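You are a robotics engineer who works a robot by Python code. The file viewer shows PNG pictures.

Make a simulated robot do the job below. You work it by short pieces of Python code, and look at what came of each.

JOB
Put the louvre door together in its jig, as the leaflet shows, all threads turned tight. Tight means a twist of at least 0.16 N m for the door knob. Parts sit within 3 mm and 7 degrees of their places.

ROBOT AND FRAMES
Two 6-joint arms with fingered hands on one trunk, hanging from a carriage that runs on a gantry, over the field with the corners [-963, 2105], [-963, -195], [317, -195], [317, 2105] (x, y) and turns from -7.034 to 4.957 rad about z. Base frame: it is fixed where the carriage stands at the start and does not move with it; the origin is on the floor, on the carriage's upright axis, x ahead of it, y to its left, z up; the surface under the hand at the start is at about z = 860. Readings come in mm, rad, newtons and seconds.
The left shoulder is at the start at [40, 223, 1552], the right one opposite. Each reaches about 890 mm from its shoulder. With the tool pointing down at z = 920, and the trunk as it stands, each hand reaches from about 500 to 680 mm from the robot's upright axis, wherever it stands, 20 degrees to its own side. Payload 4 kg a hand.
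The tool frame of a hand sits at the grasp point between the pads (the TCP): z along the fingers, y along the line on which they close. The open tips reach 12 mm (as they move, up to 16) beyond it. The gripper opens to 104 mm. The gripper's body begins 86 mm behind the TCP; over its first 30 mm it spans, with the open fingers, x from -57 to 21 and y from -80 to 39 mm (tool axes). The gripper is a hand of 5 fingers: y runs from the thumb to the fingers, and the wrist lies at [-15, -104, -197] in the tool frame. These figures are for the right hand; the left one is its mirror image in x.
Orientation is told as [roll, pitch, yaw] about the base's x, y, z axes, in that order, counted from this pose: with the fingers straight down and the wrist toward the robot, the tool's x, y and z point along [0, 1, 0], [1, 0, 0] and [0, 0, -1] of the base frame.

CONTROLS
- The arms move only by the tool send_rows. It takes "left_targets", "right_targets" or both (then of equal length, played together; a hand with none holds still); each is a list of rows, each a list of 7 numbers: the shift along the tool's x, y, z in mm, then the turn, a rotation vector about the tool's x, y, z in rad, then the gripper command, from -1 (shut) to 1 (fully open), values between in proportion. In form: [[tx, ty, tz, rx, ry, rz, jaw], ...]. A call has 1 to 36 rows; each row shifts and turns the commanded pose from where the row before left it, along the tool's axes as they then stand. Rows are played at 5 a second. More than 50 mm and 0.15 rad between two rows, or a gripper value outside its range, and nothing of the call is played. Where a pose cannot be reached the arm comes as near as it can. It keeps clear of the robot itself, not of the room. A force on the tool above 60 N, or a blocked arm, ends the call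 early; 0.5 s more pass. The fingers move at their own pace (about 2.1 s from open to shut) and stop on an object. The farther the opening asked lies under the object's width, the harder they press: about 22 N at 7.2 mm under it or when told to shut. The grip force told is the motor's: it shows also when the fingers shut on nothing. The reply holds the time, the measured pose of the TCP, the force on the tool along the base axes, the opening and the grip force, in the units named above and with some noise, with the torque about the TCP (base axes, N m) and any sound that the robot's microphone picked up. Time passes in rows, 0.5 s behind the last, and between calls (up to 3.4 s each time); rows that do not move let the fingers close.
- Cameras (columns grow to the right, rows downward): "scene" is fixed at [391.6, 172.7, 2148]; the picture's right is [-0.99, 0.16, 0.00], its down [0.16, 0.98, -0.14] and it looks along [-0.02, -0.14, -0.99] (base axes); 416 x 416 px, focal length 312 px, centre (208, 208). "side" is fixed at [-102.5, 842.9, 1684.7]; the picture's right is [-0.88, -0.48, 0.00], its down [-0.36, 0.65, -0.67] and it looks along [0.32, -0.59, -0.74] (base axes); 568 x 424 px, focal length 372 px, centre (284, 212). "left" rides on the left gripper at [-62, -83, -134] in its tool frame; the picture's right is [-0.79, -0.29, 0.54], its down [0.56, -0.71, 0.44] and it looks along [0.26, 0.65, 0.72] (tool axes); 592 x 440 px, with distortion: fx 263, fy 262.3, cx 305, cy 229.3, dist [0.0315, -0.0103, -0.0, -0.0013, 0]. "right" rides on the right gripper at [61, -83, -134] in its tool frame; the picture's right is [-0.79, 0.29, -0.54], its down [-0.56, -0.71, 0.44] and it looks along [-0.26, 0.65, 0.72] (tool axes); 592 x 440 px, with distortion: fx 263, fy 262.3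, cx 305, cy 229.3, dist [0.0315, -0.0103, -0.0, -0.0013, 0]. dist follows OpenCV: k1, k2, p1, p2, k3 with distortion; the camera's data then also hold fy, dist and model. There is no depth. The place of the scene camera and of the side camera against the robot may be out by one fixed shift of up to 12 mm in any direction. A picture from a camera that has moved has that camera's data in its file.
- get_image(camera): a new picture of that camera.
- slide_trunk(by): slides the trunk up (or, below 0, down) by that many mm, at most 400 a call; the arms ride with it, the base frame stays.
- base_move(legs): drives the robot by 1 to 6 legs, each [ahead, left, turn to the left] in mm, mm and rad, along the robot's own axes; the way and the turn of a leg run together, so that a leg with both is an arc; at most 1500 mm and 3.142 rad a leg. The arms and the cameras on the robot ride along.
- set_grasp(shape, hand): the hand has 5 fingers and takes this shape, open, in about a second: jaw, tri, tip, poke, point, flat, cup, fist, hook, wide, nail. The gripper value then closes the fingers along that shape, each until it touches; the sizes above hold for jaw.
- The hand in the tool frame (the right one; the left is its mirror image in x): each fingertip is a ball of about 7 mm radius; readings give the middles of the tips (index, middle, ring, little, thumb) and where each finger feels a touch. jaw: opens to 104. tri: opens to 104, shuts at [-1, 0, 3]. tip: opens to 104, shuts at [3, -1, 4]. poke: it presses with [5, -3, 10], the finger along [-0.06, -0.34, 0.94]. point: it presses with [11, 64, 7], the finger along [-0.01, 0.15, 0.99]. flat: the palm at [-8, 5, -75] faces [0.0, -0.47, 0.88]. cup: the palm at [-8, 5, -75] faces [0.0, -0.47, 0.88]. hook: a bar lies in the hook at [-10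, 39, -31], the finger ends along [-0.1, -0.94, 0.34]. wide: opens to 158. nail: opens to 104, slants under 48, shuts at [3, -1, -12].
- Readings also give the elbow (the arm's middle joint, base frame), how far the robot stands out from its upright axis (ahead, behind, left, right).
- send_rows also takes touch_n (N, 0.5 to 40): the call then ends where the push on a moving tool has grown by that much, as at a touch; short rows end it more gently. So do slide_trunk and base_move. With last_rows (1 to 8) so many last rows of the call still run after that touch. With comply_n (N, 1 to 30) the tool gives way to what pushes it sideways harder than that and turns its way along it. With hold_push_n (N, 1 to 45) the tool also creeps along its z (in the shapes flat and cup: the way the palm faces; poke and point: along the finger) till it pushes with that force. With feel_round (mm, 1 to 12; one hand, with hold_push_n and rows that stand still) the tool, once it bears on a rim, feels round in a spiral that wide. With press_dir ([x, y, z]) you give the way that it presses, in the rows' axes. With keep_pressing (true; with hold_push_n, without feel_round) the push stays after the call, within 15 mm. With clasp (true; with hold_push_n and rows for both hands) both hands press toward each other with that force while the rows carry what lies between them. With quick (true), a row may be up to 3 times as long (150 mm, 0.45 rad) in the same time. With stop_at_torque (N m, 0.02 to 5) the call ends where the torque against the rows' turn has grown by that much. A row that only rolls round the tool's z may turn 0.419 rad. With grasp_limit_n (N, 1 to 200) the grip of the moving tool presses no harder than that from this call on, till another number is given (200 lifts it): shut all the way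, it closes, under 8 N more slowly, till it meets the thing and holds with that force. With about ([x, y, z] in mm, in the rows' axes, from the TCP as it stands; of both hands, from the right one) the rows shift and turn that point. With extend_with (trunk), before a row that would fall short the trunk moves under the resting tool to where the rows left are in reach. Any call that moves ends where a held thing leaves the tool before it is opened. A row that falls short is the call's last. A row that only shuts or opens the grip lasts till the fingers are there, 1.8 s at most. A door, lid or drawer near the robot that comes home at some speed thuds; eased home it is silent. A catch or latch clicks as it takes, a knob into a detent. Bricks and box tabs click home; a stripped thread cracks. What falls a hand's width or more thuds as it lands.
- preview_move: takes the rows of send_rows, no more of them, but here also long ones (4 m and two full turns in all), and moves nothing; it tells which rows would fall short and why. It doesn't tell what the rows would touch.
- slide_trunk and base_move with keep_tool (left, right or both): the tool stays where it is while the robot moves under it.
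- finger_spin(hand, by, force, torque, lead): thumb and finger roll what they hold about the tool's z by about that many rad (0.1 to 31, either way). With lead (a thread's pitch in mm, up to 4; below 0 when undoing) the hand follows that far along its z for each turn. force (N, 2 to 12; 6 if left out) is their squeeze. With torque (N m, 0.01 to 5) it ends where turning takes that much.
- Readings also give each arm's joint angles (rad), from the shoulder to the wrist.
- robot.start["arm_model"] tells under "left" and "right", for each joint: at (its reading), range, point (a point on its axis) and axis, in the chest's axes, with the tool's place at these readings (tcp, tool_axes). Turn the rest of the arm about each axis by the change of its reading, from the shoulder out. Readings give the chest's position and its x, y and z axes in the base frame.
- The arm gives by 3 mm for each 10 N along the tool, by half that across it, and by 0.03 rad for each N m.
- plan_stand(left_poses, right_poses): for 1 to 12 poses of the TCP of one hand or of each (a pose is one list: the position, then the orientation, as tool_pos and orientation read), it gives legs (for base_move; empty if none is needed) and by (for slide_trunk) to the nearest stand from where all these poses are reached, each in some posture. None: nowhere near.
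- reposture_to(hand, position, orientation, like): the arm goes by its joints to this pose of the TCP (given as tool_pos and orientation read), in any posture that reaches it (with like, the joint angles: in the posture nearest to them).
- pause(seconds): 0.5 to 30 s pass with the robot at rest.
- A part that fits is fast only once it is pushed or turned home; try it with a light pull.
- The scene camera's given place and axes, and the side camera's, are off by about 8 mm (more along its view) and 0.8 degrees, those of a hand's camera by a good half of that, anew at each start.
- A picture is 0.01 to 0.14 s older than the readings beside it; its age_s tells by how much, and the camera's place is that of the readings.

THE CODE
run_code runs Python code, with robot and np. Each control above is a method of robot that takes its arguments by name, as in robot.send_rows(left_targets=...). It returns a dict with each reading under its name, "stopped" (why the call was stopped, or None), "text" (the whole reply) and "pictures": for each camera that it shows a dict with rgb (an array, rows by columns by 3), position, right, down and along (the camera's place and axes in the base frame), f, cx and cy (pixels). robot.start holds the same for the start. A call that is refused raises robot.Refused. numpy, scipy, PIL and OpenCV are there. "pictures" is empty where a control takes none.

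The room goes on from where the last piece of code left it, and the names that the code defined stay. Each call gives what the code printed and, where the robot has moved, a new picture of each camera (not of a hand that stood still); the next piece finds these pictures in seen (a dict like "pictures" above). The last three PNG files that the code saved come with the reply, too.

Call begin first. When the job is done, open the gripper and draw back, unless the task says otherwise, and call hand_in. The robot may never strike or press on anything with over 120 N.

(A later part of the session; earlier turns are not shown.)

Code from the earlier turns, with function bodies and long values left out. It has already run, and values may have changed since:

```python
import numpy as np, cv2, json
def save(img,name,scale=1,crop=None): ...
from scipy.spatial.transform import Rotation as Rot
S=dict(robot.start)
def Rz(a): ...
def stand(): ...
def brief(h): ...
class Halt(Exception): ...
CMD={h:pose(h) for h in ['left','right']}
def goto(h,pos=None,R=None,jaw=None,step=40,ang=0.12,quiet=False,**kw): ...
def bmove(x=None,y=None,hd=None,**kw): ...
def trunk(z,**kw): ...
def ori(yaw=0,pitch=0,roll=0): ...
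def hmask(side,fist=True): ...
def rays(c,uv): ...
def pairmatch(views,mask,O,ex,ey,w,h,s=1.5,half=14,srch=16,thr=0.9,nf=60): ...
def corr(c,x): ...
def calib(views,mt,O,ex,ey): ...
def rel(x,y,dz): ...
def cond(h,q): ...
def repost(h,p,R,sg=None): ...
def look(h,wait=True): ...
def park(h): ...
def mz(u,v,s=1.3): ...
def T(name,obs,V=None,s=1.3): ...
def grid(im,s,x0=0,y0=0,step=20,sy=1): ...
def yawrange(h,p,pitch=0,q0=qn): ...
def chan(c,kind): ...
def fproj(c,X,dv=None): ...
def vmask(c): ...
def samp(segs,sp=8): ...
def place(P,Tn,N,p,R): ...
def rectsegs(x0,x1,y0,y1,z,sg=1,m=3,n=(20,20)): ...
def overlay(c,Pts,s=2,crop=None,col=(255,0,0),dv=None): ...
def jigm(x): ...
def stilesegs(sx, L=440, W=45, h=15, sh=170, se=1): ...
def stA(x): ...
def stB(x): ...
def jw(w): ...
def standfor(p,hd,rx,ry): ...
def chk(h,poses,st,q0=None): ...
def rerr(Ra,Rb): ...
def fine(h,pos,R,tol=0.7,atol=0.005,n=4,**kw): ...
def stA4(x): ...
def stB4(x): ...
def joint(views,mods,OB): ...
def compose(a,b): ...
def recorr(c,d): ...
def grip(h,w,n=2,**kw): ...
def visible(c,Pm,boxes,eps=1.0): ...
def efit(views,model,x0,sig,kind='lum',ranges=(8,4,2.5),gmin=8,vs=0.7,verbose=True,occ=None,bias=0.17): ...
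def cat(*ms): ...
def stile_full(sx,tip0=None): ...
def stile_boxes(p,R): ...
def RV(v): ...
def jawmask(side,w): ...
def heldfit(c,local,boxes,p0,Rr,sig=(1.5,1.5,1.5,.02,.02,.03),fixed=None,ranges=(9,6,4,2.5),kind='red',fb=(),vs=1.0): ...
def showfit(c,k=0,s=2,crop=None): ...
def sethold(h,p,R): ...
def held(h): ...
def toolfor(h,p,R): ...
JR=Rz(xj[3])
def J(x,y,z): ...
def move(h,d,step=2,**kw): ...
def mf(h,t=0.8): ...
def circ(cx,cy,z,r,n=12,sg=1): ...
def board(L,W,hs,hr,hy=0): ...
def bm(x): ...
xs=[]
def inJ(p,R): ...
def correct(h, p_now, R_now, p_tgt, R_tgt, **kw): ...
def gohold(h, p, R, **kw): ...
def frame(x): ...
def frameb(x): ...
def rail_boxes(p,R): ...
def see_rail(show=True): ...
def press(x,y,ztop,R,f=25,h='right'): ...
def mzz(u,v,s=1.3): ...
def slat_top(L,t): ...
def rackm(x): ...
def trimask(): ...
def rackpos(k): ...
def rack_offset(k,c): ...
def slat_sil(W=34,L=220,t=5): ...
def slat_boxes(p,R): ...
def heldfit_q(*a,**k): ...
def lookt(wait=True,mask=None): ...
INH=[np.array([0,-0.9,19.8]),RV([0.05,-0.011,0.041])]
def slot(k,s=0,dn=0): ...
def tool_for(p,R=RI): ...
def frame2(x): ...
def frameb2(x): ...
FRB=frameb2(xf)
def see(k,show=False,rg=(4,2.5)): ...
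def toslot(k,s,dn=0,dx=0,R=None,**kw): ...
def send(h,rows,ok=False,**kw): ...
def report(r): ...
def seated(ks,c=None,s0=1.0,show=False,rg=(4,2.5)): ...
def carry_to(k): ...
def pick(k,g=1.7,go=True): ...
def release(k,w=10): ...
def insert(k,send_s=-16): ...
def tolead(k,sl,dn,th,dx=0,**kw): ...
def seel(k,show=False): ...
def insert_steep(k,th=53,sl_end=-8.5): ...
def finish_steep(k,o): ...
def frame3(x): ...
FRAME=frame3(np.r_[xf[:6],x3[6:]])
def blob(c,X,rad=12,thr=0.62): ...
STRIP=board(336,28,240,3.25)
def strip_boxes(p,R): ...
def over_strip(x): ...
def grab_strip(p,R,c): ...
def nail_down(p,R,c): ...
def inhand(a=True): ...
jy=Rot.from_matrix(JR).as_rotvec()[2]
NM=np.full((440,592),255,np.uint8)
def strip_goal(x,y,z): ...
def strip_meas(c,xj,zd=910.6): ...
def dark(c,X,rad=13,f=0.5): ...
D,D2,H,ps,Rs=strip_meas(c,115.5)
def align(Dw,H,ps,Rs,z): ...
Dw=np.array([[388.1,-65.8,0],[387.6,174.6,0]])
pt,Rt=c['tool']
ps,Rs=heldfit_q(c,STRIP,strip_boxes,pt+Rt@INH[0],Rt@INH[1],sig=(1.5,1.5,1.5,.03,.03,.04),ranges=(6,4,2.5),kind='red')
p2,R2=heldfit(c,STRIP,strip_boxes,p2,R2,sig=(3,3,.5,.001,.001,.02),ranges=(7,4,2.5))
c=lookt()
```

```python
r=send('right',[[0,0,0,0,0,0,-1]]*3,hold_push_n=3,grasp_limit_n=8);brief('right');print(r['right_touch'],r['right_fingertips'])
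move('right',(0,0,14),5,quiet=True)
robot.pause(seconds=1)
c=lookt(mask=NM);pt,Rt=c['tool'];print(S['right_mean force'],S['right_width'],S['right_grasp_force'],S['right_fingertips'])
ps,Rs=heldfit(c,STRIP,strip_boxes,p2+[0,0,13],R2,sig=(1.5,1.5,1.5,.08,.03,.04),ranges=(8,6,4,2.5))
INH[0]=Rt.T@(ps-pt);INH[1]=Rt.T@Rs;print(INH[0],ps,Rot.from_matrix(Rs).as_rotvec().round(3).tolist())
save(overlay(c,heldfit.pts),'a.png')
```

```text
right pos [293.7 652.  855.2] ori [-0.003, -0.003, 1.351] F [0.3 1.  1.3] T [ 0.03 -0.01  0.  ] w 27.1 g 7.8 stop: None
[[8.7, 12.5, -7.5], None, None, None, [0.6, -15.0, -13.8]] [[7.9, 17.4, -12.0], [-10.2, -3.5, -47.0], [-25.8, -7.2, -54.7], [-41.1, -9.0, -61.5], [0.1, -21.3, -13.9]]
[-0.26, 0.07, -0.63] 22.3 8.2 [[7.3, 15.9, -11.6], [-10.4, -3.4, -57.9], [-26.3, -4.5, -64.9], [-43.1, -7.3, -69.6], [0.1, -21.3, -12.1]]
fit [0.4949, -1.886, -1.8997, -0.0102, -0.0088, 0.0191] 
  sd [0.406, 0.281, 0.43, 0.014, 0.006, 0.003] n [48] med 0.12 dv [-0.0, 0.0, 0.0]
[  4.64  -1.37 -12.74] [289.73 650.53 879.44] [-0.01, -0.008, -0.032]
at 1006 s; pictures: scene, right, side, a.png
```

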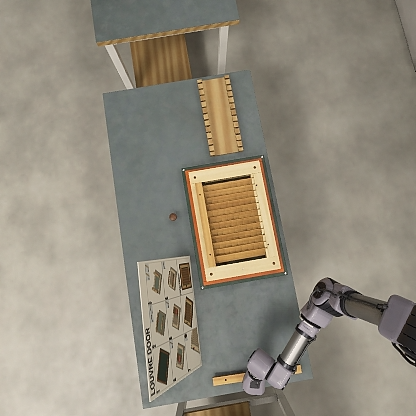

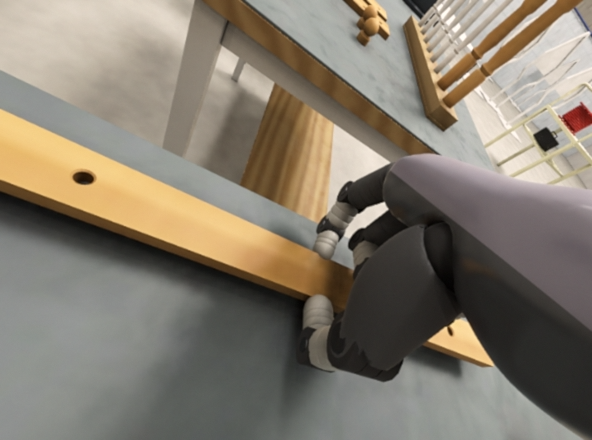

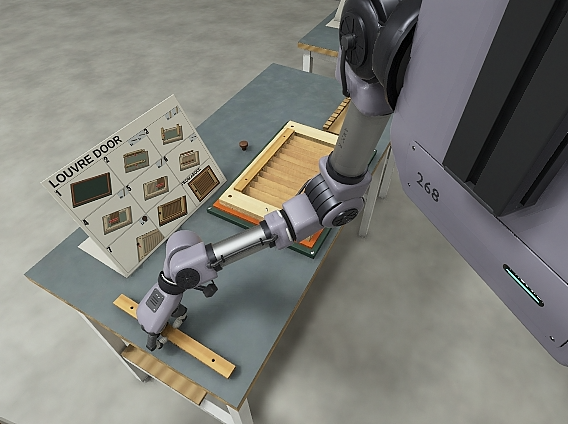

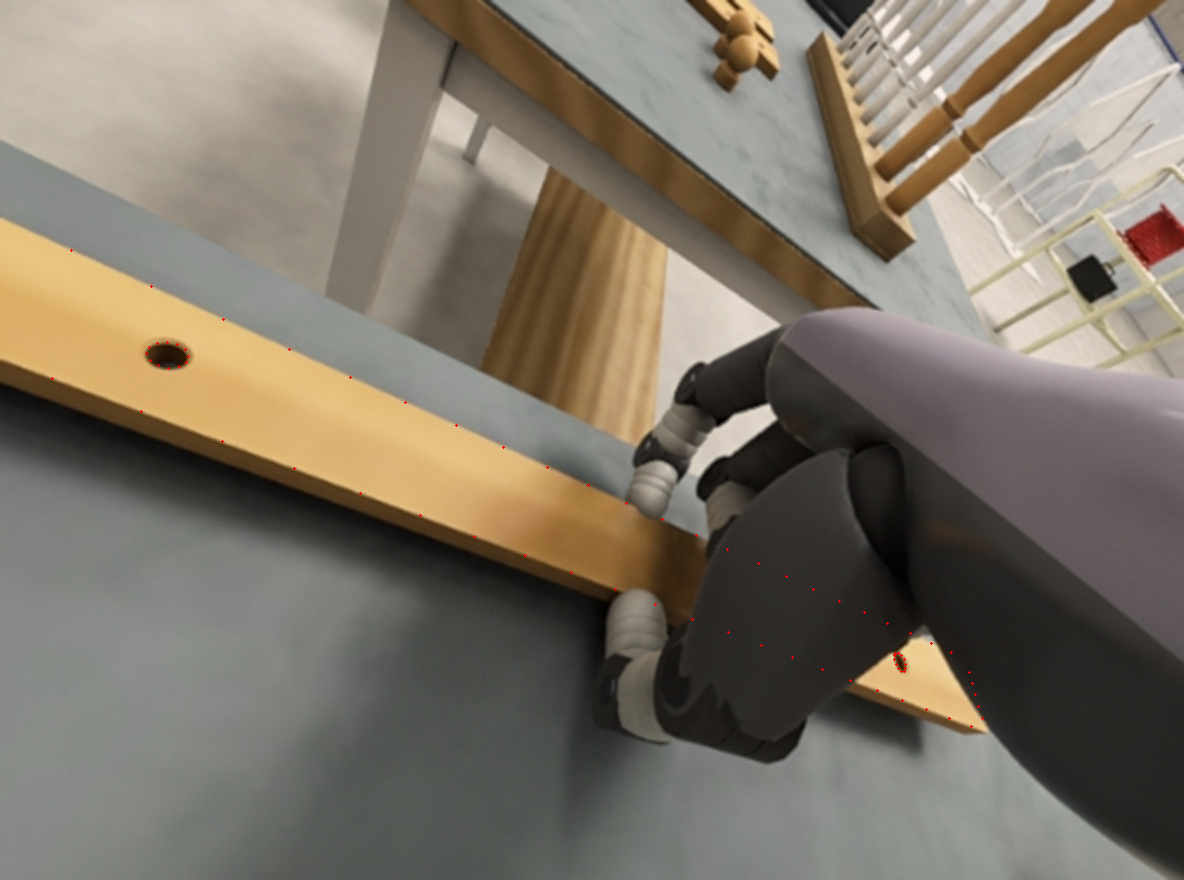

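```python
move('right',(0,0,55),10,quiet=True);trunk(1535);brief('right')
st=stand();bmove(st[0]-60,st[1]-40);st=stand();bmove(st[0]-20,st[1]-557);brief('right')
c=lookt(mask=NM);CMD['right']=c['tool'];pt,Rt=c['tool'];Rs=Rt@INH[1];print(S['right_width'],S['right_grasp_force'],S['right_mean force'])
if S['right_width']<15: raise Halt('lost')
yaw=Rot.from_matrix(Rs).as_rotvec()[2]
goto('right',None,Rz(jy-np.pi/2-yaw)@CMD['right'][1],ang=0.06)
st=stand();bmove(st[0]-45,st[1])
c=lookt(mask=NM);CMD['right']=c['tool']
pg,Rg=strip_goal(-114.7+20,0.1,936)
Rt2=Rg@INH[1].T;goto('right',pg-Rt2@INH[0],Rt2,step=8)
robot.pause(seconds=0.5)
c=lookt(mask=NM)
D,D2,H,ps,Rs=strip_meas(c,-114.7);inJ(ps,Rs)
save(overlay(c,heldfit.pts),'a.png')
```

```text
chest [-207.7, 509.1, 1535.1]
right pos [291.4 652.7 946.9] ori [-0.003, -0.003, 1.351] F [ 0.2  0.1 -0.2] T [ 0.03 -0.03 -0.01] w 22.3 g 7.7 stop: None
base [-265.7, 468.7, 0.906]
base [-285.2, -83.5, 0.892]
right pos [215.8  53.  946.4] ori [-0.003, -0.003, 1.34] F [-0.2  0.2 -1.2] T [ 0.01  0.   -0.02] w 22.1 g 8.2 stop: None
22.1 7.9 [0.11, -0.06, -0.6]
right pos [215.8  53.  946.5] ori [0.0, -0.003, -0.188] F [-0.1 -0.3 -0.5] T [-0.02 -0.01  0.02] w 22.0 g 7.8 stop: None
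base [-333.6, -88.2, 0.889]
right pos [179.9  50.  922.6] ori [0.005, -0.011, -0.187] F [ 0.8  0.1 -0.6] T [ 0.04 -0.01 -0.01] w 22.3 g 8.3 stop: None
[423.73 364.92] (np.float64(425.07477333538486), np.float64(365.280752052679))
[ 54.56 244.97] (np.float64(54.76713890091142), np.float64(245.10183065361926))
dowels [[157.06, -63.82, 910.6], [156.95, 174.73, 910.6]] L 238.54484372023512 
scaled [[157.36, -65.0, 909.72], [157.25, 175.0, 909.72]] 
holes [[181.36, -65.74, 935.9], [176.18, 174.21, 934.86]]
in jig [-92.96  -0.42 935.38] [-0.0091, 0.0022, -1.5501]
at 1023 s; pictures: scene, right, left, side, c.png, a.png
```

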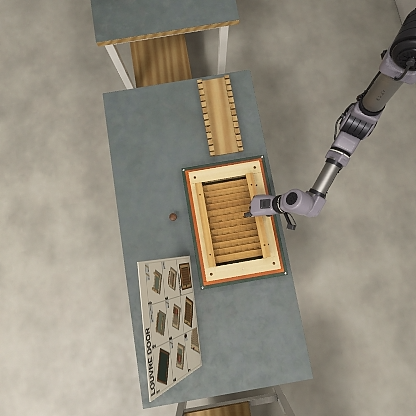

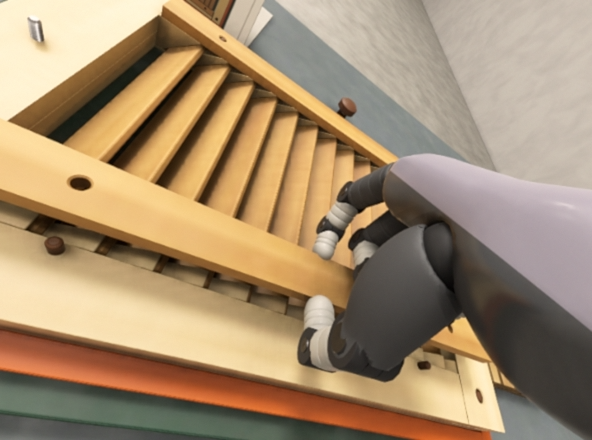

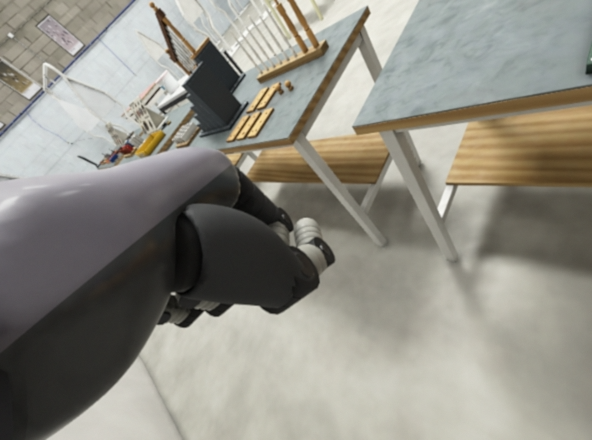

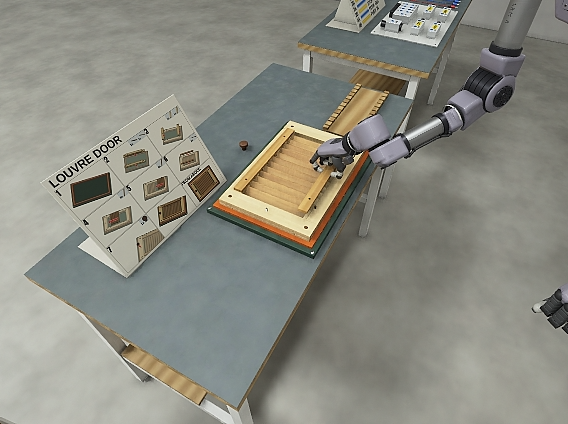

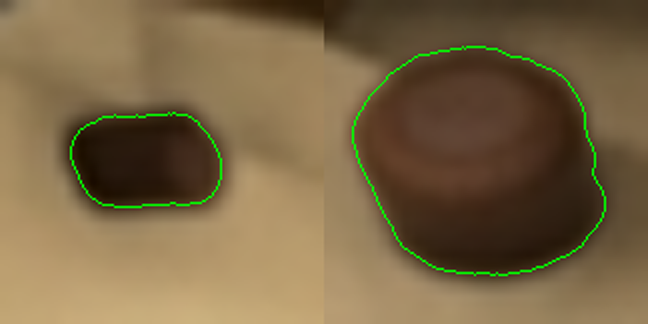

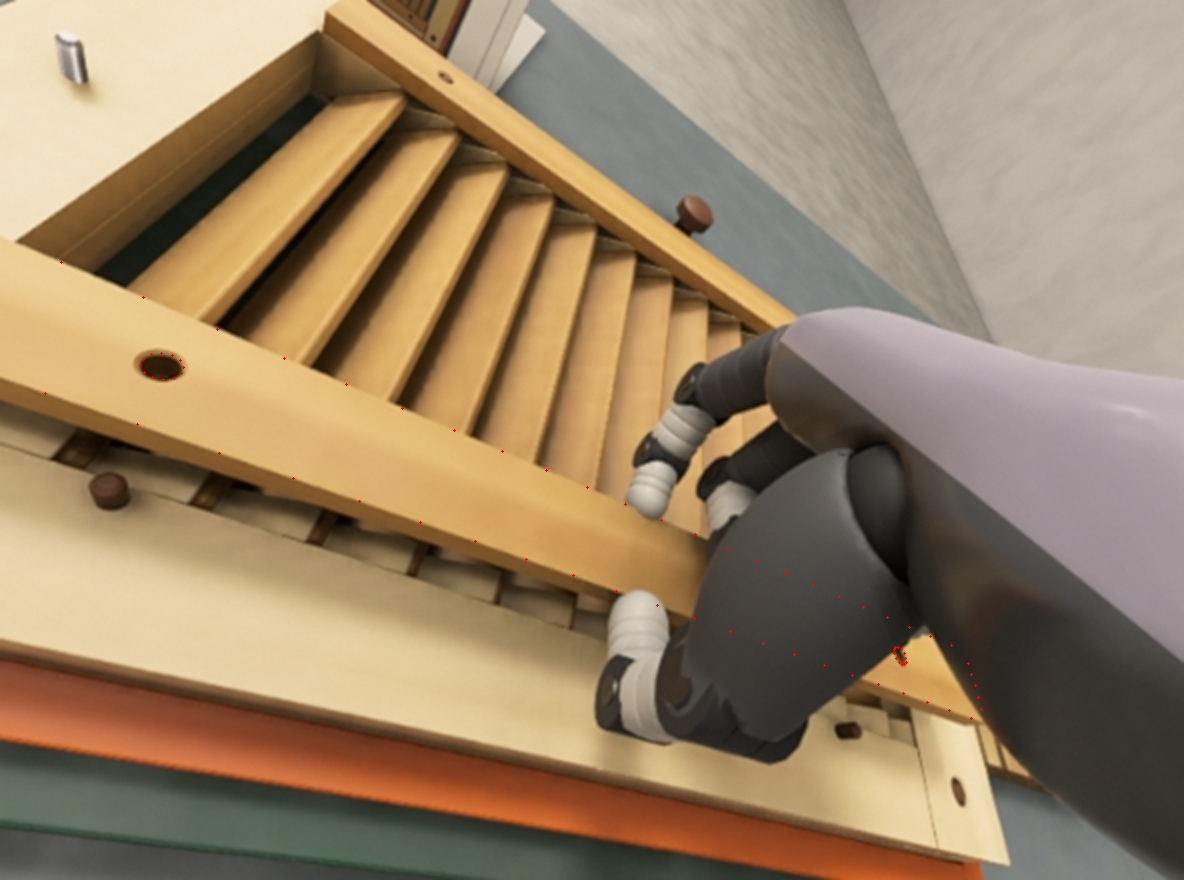

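```python
goto('right',CMD['right'][0]+[-3,0.5,0],Rz(-0.021)@CMD['right'][1],step=1,ang=0.005,quiet=True)
robot.pause(seconds=0.6)
c=lookt(mask=NM)
D,D2,H,ps,Rs=strip_meas(c,-114.7);inJ(ps,Rs)
save(overlay(c,heldfit.pts),'a.png')
```

```text
[424.07 357.06] (np.float64(424.5146034210979), np.float64(359.7271246170737))
[ 61.82 243.58] (np.float64(60.59512555489286), np.float64(247.0265243519595))
dowels [[159.03, -65.29, 910.6], [158.54, 175.08, 910.6]] L 240.36410771828838 
scaled [[158.95, -64.98, 910.82], [158.46, 175.01, 910.82]] 
holes [[174.7, -64.26, 936.8], [177.94, 175.72, 936.62]]
in jig [-95.41   1.08 936.71] [-0.0112, 0.0101, -1.5851]
at 1025 s; pictures: scene, right, side, c.png, a.png
```

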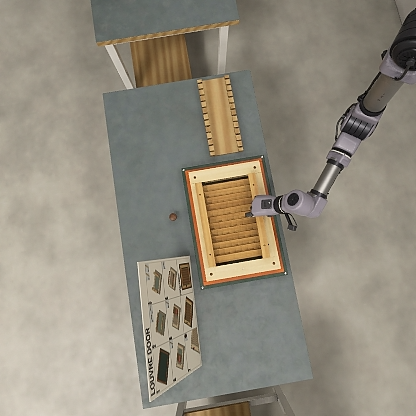

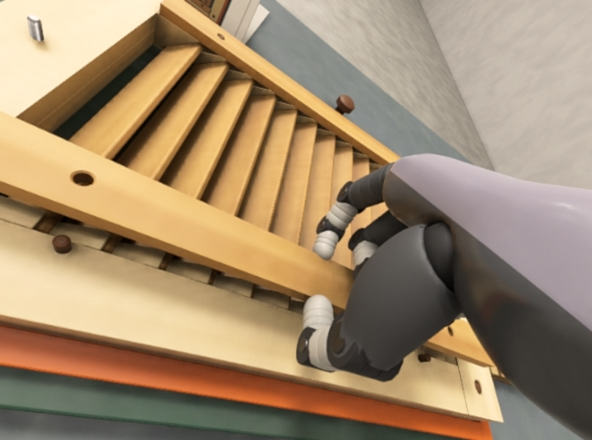

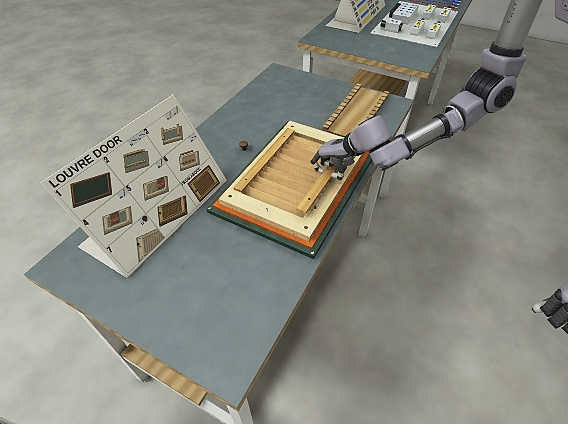

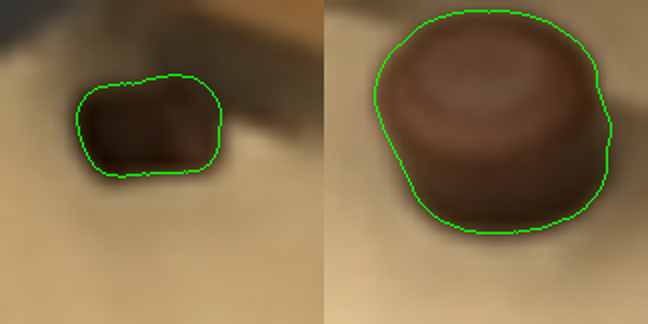

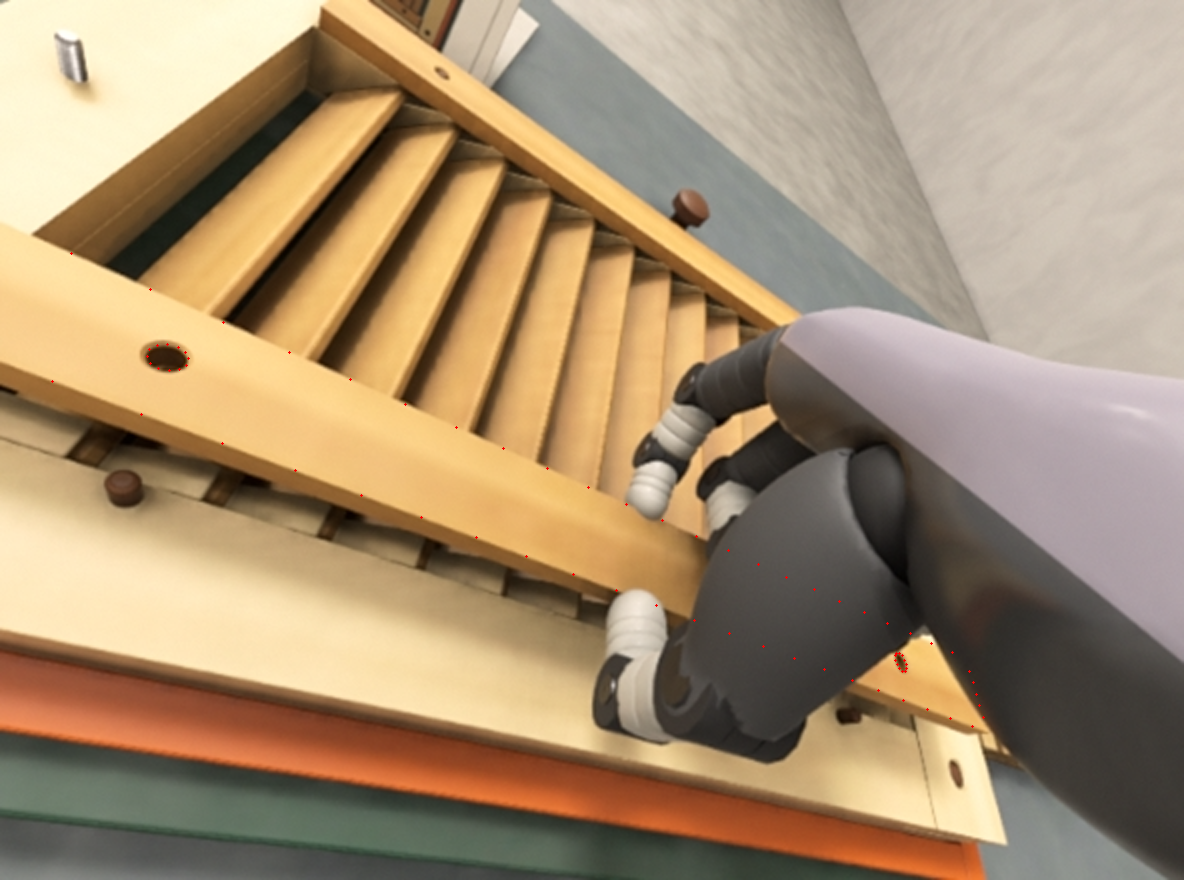

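```python
def holepx(rgb=None):
    if rgb is None: rgb=robot.get_image(camera='right')['pictures']['right']['rgb']
    a=np.asarray(rgb)[160:202,62:108,1].astype(float);w=np.clip(np.median(a)*0.8-a,0,40)
    w[-6:,:20]=0
    yy,xx=np.mgrid[160:202,62:108];return np.array([(w*xx).sum(),(w*yy).sum()])/w.sum()
for i in range(10):
    r=robot.pause(seconds=0.5);print(r['time'],holepx())
```

```text
1025.8 [ 82.13 178.28]
1026.3 [ 82.13 178.29]
1026.8 [ 82.1  178.22]
1027.4 [ 82.14 178.25]
1027.9 [ 82.13 178.25]
1028.4 [ 82.13 178.25]
1028.9 [ 82.14 178.26]
1029.4 [ 82.12 178.25]
1029.9 [ 82.14 178.26]
1030.4 [ 81.41 179.86]
at 1030 s; pictures: scene, side
```

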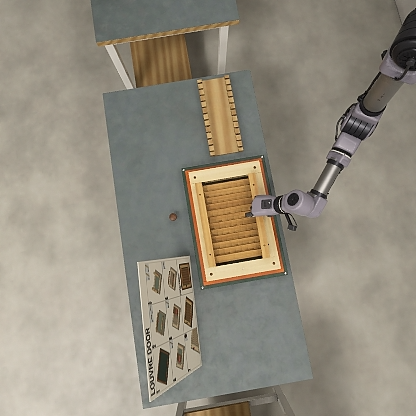

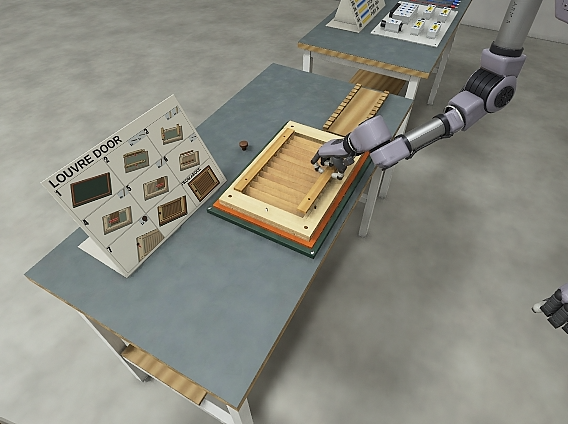

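```python
Dw=np.array([[158.7,-65.0,0],[158.46,175.0,0]])
align(Dw,H,ps,Rs,928.5)
for i in range(6):
    robot.pause(seconds=0.5);q=holepx();print(q)
    if np.linalg.norm(q-[82.13,178.25])<0.5: break
r=move('right',(0,0,-8),0.8,touch_n=4)
print(mf('right',0.6))
c=lookt(mask=NM);pt,Rt=c['tool'];print(holepx(c['rgb']))
save(c['rgb'],'a.png',2)
```

```text
d [-17.74  -0.73  -8.21] a 0.014475336997205712
right pos [158.3  50.  914.9] ori [0.005, -0.011, -0.195] F [ 0.2 -0.2 -0.6] T [ 0.01 -0.01  0.  ] w 21.8 g 7.6 stop: None
[ 81.13 180.54]
[ 81.15 180.61]
[ 83.04 177.37]
[ 83.89 176.18]
[ 83.9  176.04]
[ 83.86 176.03]
  >> touch
right pos [157.7  50.6 910.4] ori [0.005, -0.011, -0.195] F [0.4 0.  0.4] T [0.05 0.01 0.  ] w 22.1 g 7.7 stop: stopped in row 10 (right hand): the force on the tool changed by as much as was asked; the commanded pose now lies on the row's line, as far along as the tool got
[-0.09 -0.52  1.02]
[ 82.   176.66]
at 1039 s; pictures: scene, right, side, a.png
```

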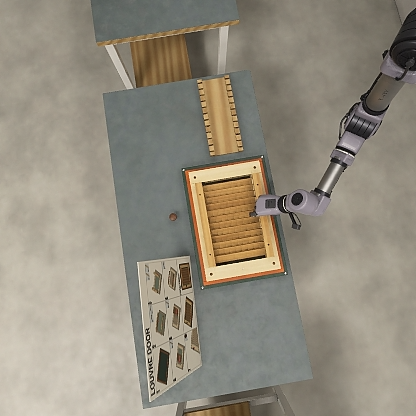

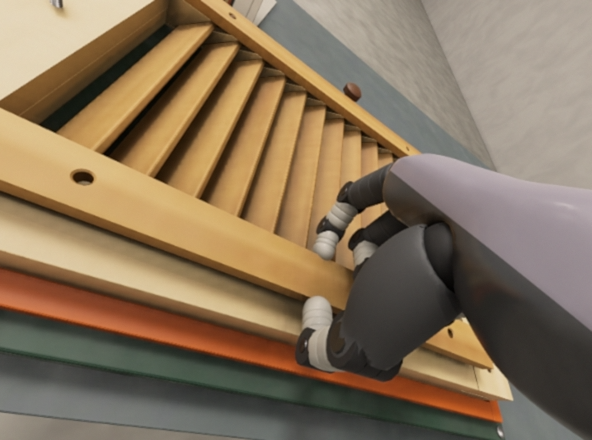

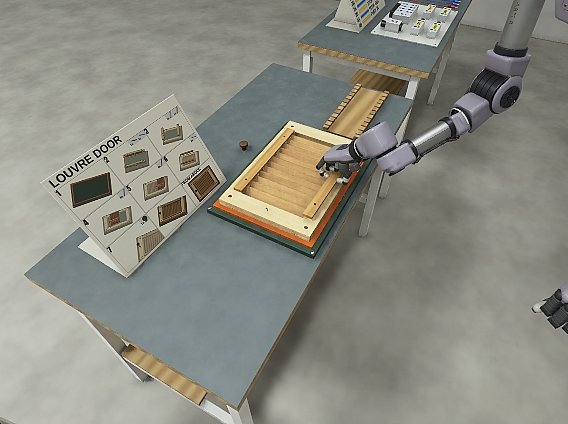

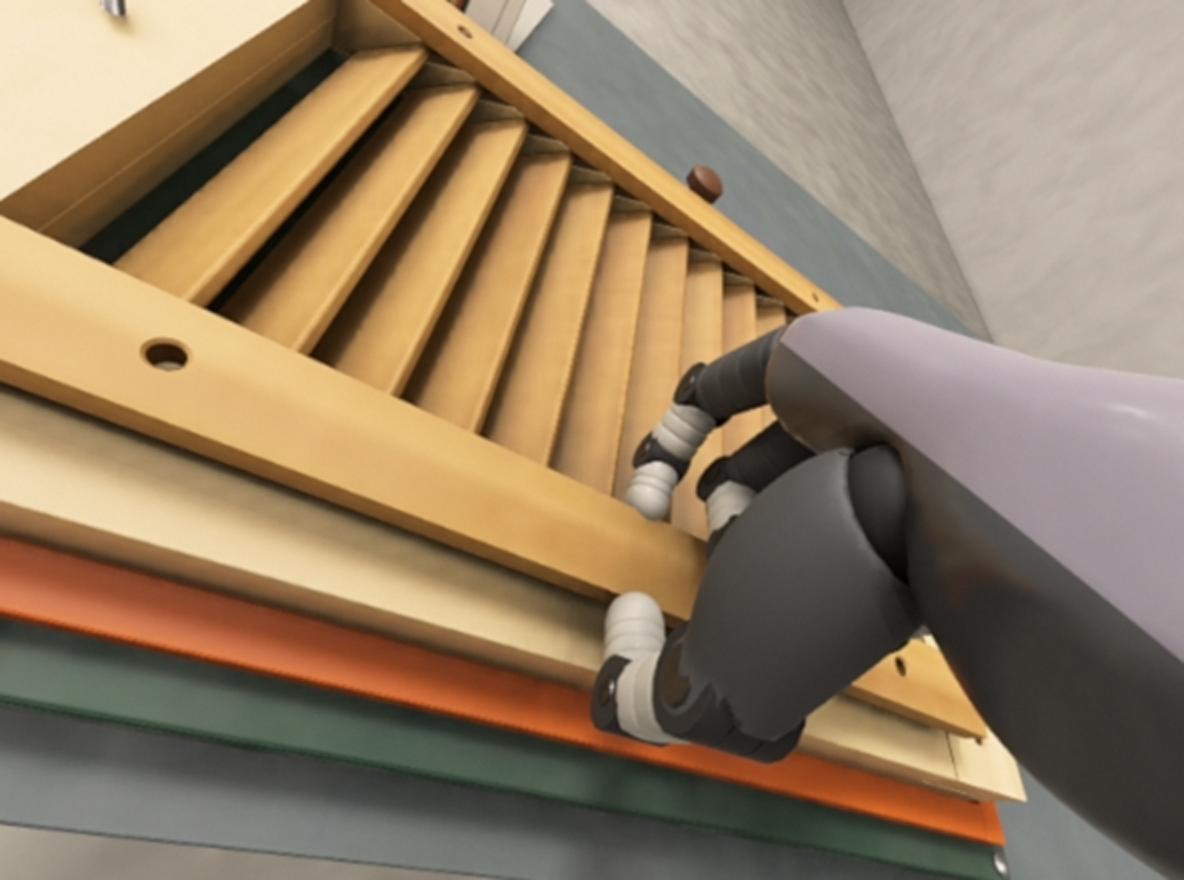

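```python
def strip_in_jig(c,xj=-114.7):
    pt,Rt=c['tool']
    ps,Rs=heldfit_q(c,STRIP,strip_boxes,pt+Rt@INH[0],Rt@INH[1],sig=(1.5,1.5,1.5,.02,.02,.04),ranges=(5,4,2.5),kind='red');A=heldfit.pts
    efit([c],lambda x:FRAME,[0.],[1.],'red',ranges=(4,2.5),occ=lambda x:strip_boxes(ps,Rs)+list(FRB),vs=1.5);dv=efit.dv[0]
    H=np.array([JR.T@(ps+Rs@[s*120,0,0]+dv-J(0,0,0)) for s in(1,-1)]);print('holes in jig',H.round(2).tolist(),'inh',Rt.T@(ps-pt),Rot.from_matrix(Rs).as_rotvec().round(3).tolist())
    save(overlay(c,np.r_[A+dv,FRAME[0][efit.obs[0][0]]],dv=dv),'a.png')
    return H
Hj=strip_in_jig(c)
```

```text
fit [0.0] 
  sd [1.0] n [79] med 0.12 dv [1.1, 1.7, -2.6]
holes in jig [[-115.98, -117.92, 919.9], [-113.16, 122.07, 921.02]] inh [  4.19  -2.25 -13.09] [0.008, -0.001, -1.582]
at 1039 s; pictures: a.png
```

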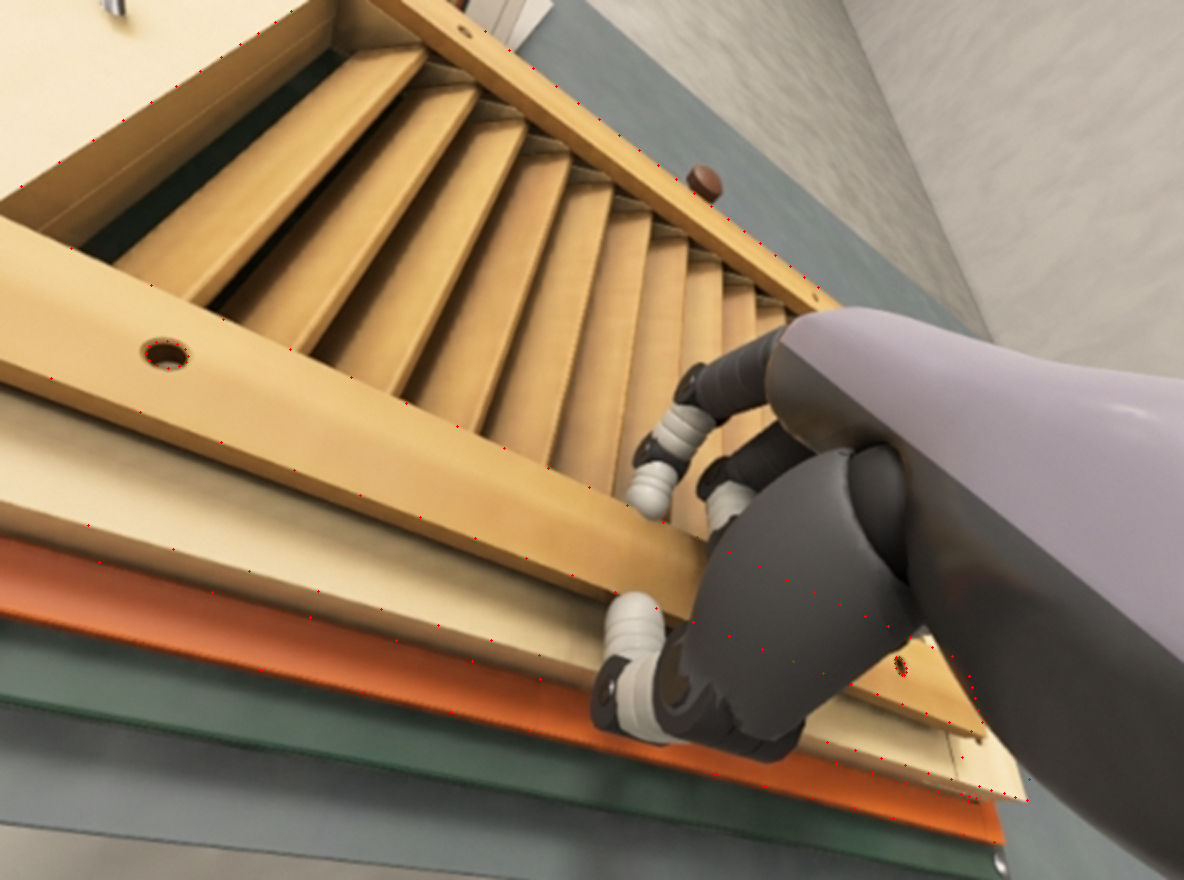

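```python
PT=CMD['right'][0]+CMD['right'][1]@INH[0];RT=CMD['right'][1]@INH[1];print(PT)
def inh_now():
    c=lookt(mask=NM);pt,Rt=c['tool']
    ps,Rs=heldfit_q(c,STRIP,strip_boxes,pt+Rt@INH[0],Rt@INH[1],sig=(1.5,1.5,.3,.004,.004,.04),ranges=(5,4,2.5),kind='red')
    return Rt.T@(ps-pt),Rt.T@Rs,c
def recenter():
    a,Ri,c=inh_now();p,R=CMD['right']
    v=(R@Ri)[:,0];w=RT[:,0];da=np.arctan2(v[0]*w[1]-v[1]*w[0],v[:2]@w[:2]);Rn=Rz(da)@R
    d=(PT-(p+Rn@a))*[1,1,0];print('d',d,'da',round(da,4),holepx(c['rgb']))
    return d,da,Rn
move('right',(0,0,4),1,quiet=True)
for i in range(5):
    d,da,Rn=recenter()
    if np.linalg.norm(d)<0.35 and abs(da)<0.003: break
    goto('right',CMD['right'][0]+d,Rn,step=1,ang=0.006,quiet=True)
r=move('right',(0,0,-8),1.2,touch_n=4)
print(mf('right',0.6))
c=lookt(mask=NM);pt,Rt=c['tool'];print(holepx(c['rgb']))
save(c['rgb'],'a.png',2)
```

```text
[156.07  54.23 923.19]
d [ 0.41  0.04 -0.  ] da -0.0016 [ 81.79 179.87]
d [-0.24 -0.05 -0.  ] da -0.0022 [ 81.67 179.92]
right pos [158.5  49.6 906.6] ori [0.003, -0.011, -0.195] F [ 0.   0.7 -0.9] T [ 0.   -0.02  0.01] w 22.1 g 7.3 stop: None
[-0.35 -0.23 -0.64]
[ 82.1  181.06]
at 1045 s; pictures: scene, right, side, a.png
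```

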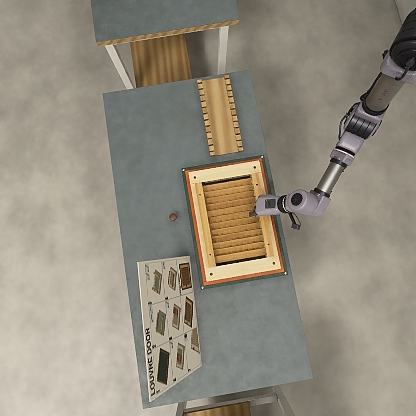

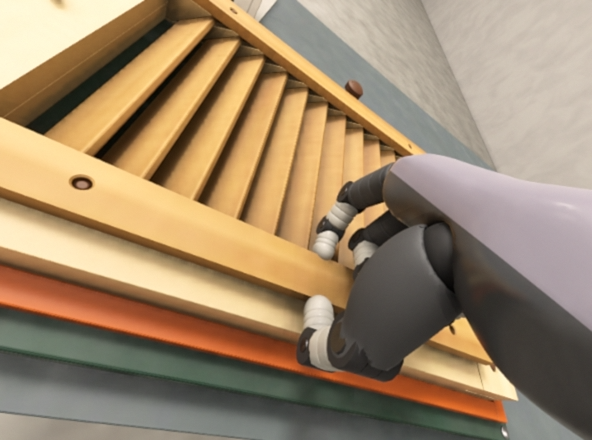

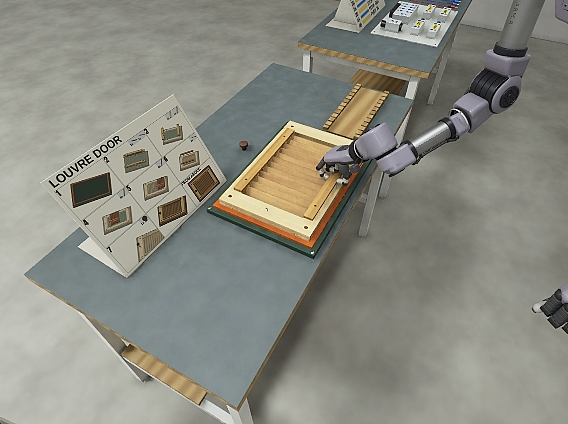

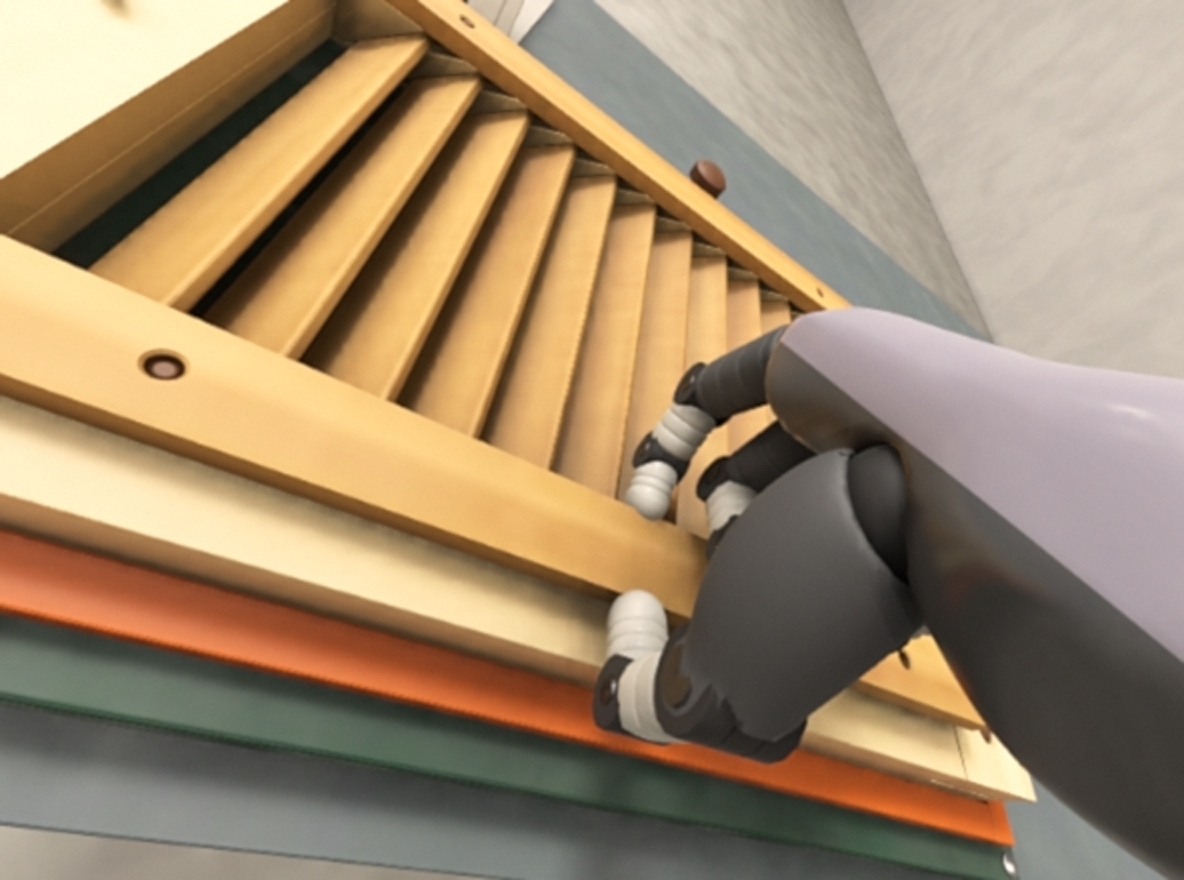

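```python
S1P=(J(115.5,-0.35,915.7),JR@Rz(-np.pi/2))
def strip_in_jig(c):
    pt,Rt=c['tool']
    ps,Rs=heldfit_q(c,STRIP,strip_boxes,pt+Rt@INH[0],Rt@INH[1],sig=(1.5,1.5,1.5,.05,.02,.04),ranges=(8,6,4,2.5),kind='red');A=heldfit.pts
    ps,Rs=heldfit(c,STRIP,strip_boxes,ps,Rs,sig=(1.5,1.5,1.5,.05,.02,.04),ranges=(4,2.5),kind='red');A=heldfit.pts
    H=np.array([JR.T@(ps+Rs@[s*120,0,0]-J(0,0,0)) for s in(1,-1)]);print('holes in jig',H.round(2).tolist(),'inh',Rt.T@(ps-pt),Rot.from_matrix(Rs).as_rotvec().round(3).tolist())
    save(overlay(c,np.r_[A,FRAME[0]]),'a.png')
    return H
Hj=strip_in_jig(c)
save(c['rgb'],'b.png',6,(390,290,540,420))
```

```text
fit [-0.0027, -0.0035, 0.0036, 0.0, -0.0, 0.0] 
  sd [0.236, 0.368, 0.382, 0.005, 0.012, 0.003] n [48] med 0.12 dv [0.0, 0.0, -0.0]
holes in jig [[-114.18, -119.97, 920.73], [-114.79, 120.01, 917.07]] inh [  4.2   -1.68 -12.84] [-0.023, -0.001, -1.567]
at 1045 s; pictures: a.png, b.png
```

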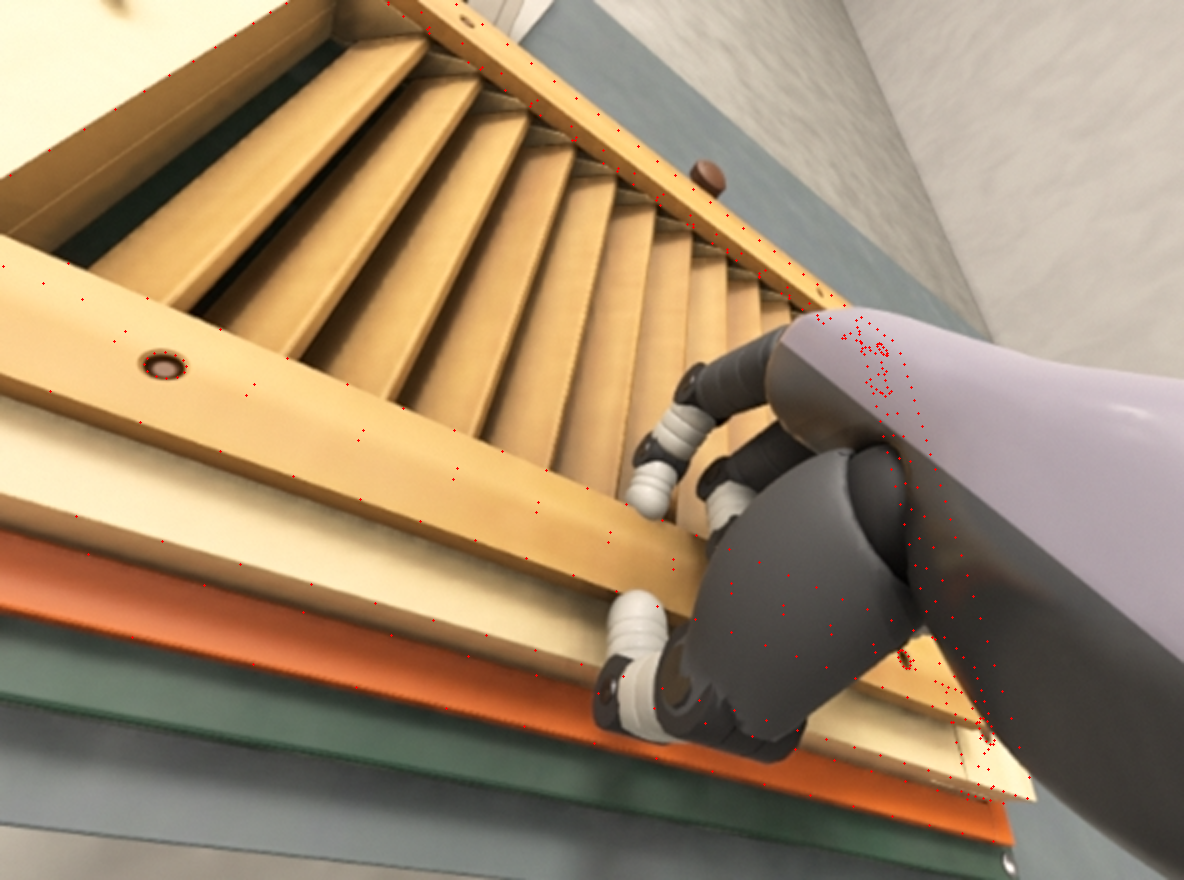

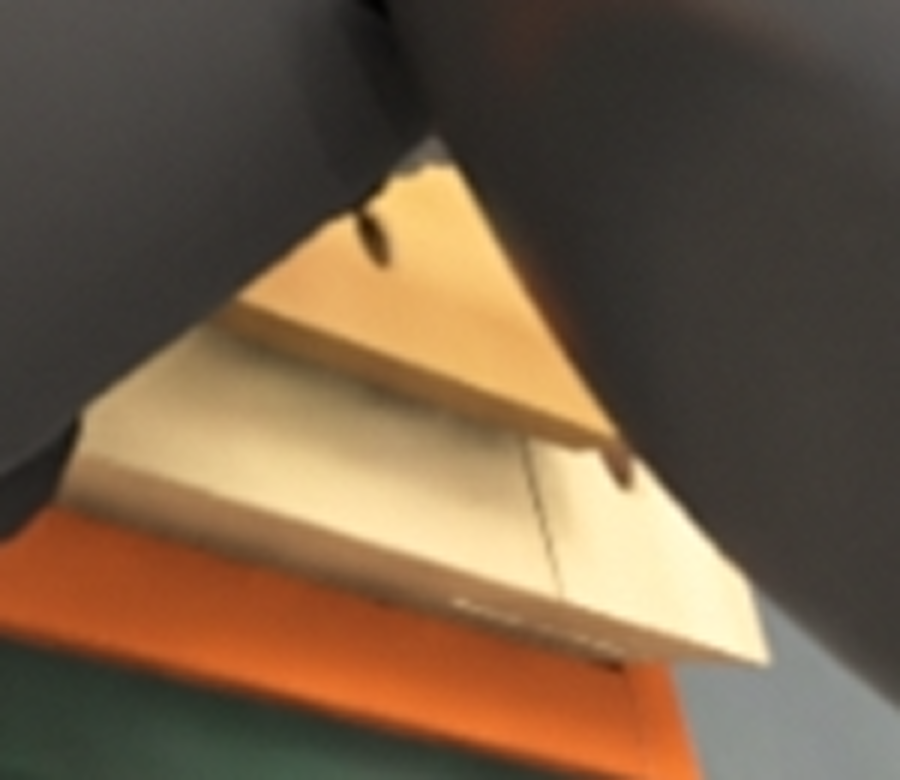

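```python
r=move('right',(0,0,-4.5),0.7,touch_n=4)
print(mf('right',0.6))
c=lookt(mask=NM);Hj=strip_in_jig(c)
save(c['rgb'],'b.png',6,(390,290,540,420))
```

```text
right pos [159.7  50.9 901.4] ori [0.005, -0.015, -0.195] F [-0.8 -1.   2.7] T [ 0.04  0.03 -0.01] w 22.2 g 7.9 stop: None
[-1.59 -1.17  2.44]
fit [0.0449, 0.0656, -0.07, -0.0009, -0.003, -0.0005] 
  sd [0.246, 0.365, 0.381, 0.005, 0.012, 0.003] n [45] med 0.12 dv [-0.0, -0.0, 0.0]
holes in jig [[-113.34, -119.16, 914.28], [-113.59, 120.84, 914.57]] inh [  4.35  -1.63 -12.82] [0.001, 0.001, -1.569]
at 1048 s; pictures: scene, right, side, a.png, b.png
```

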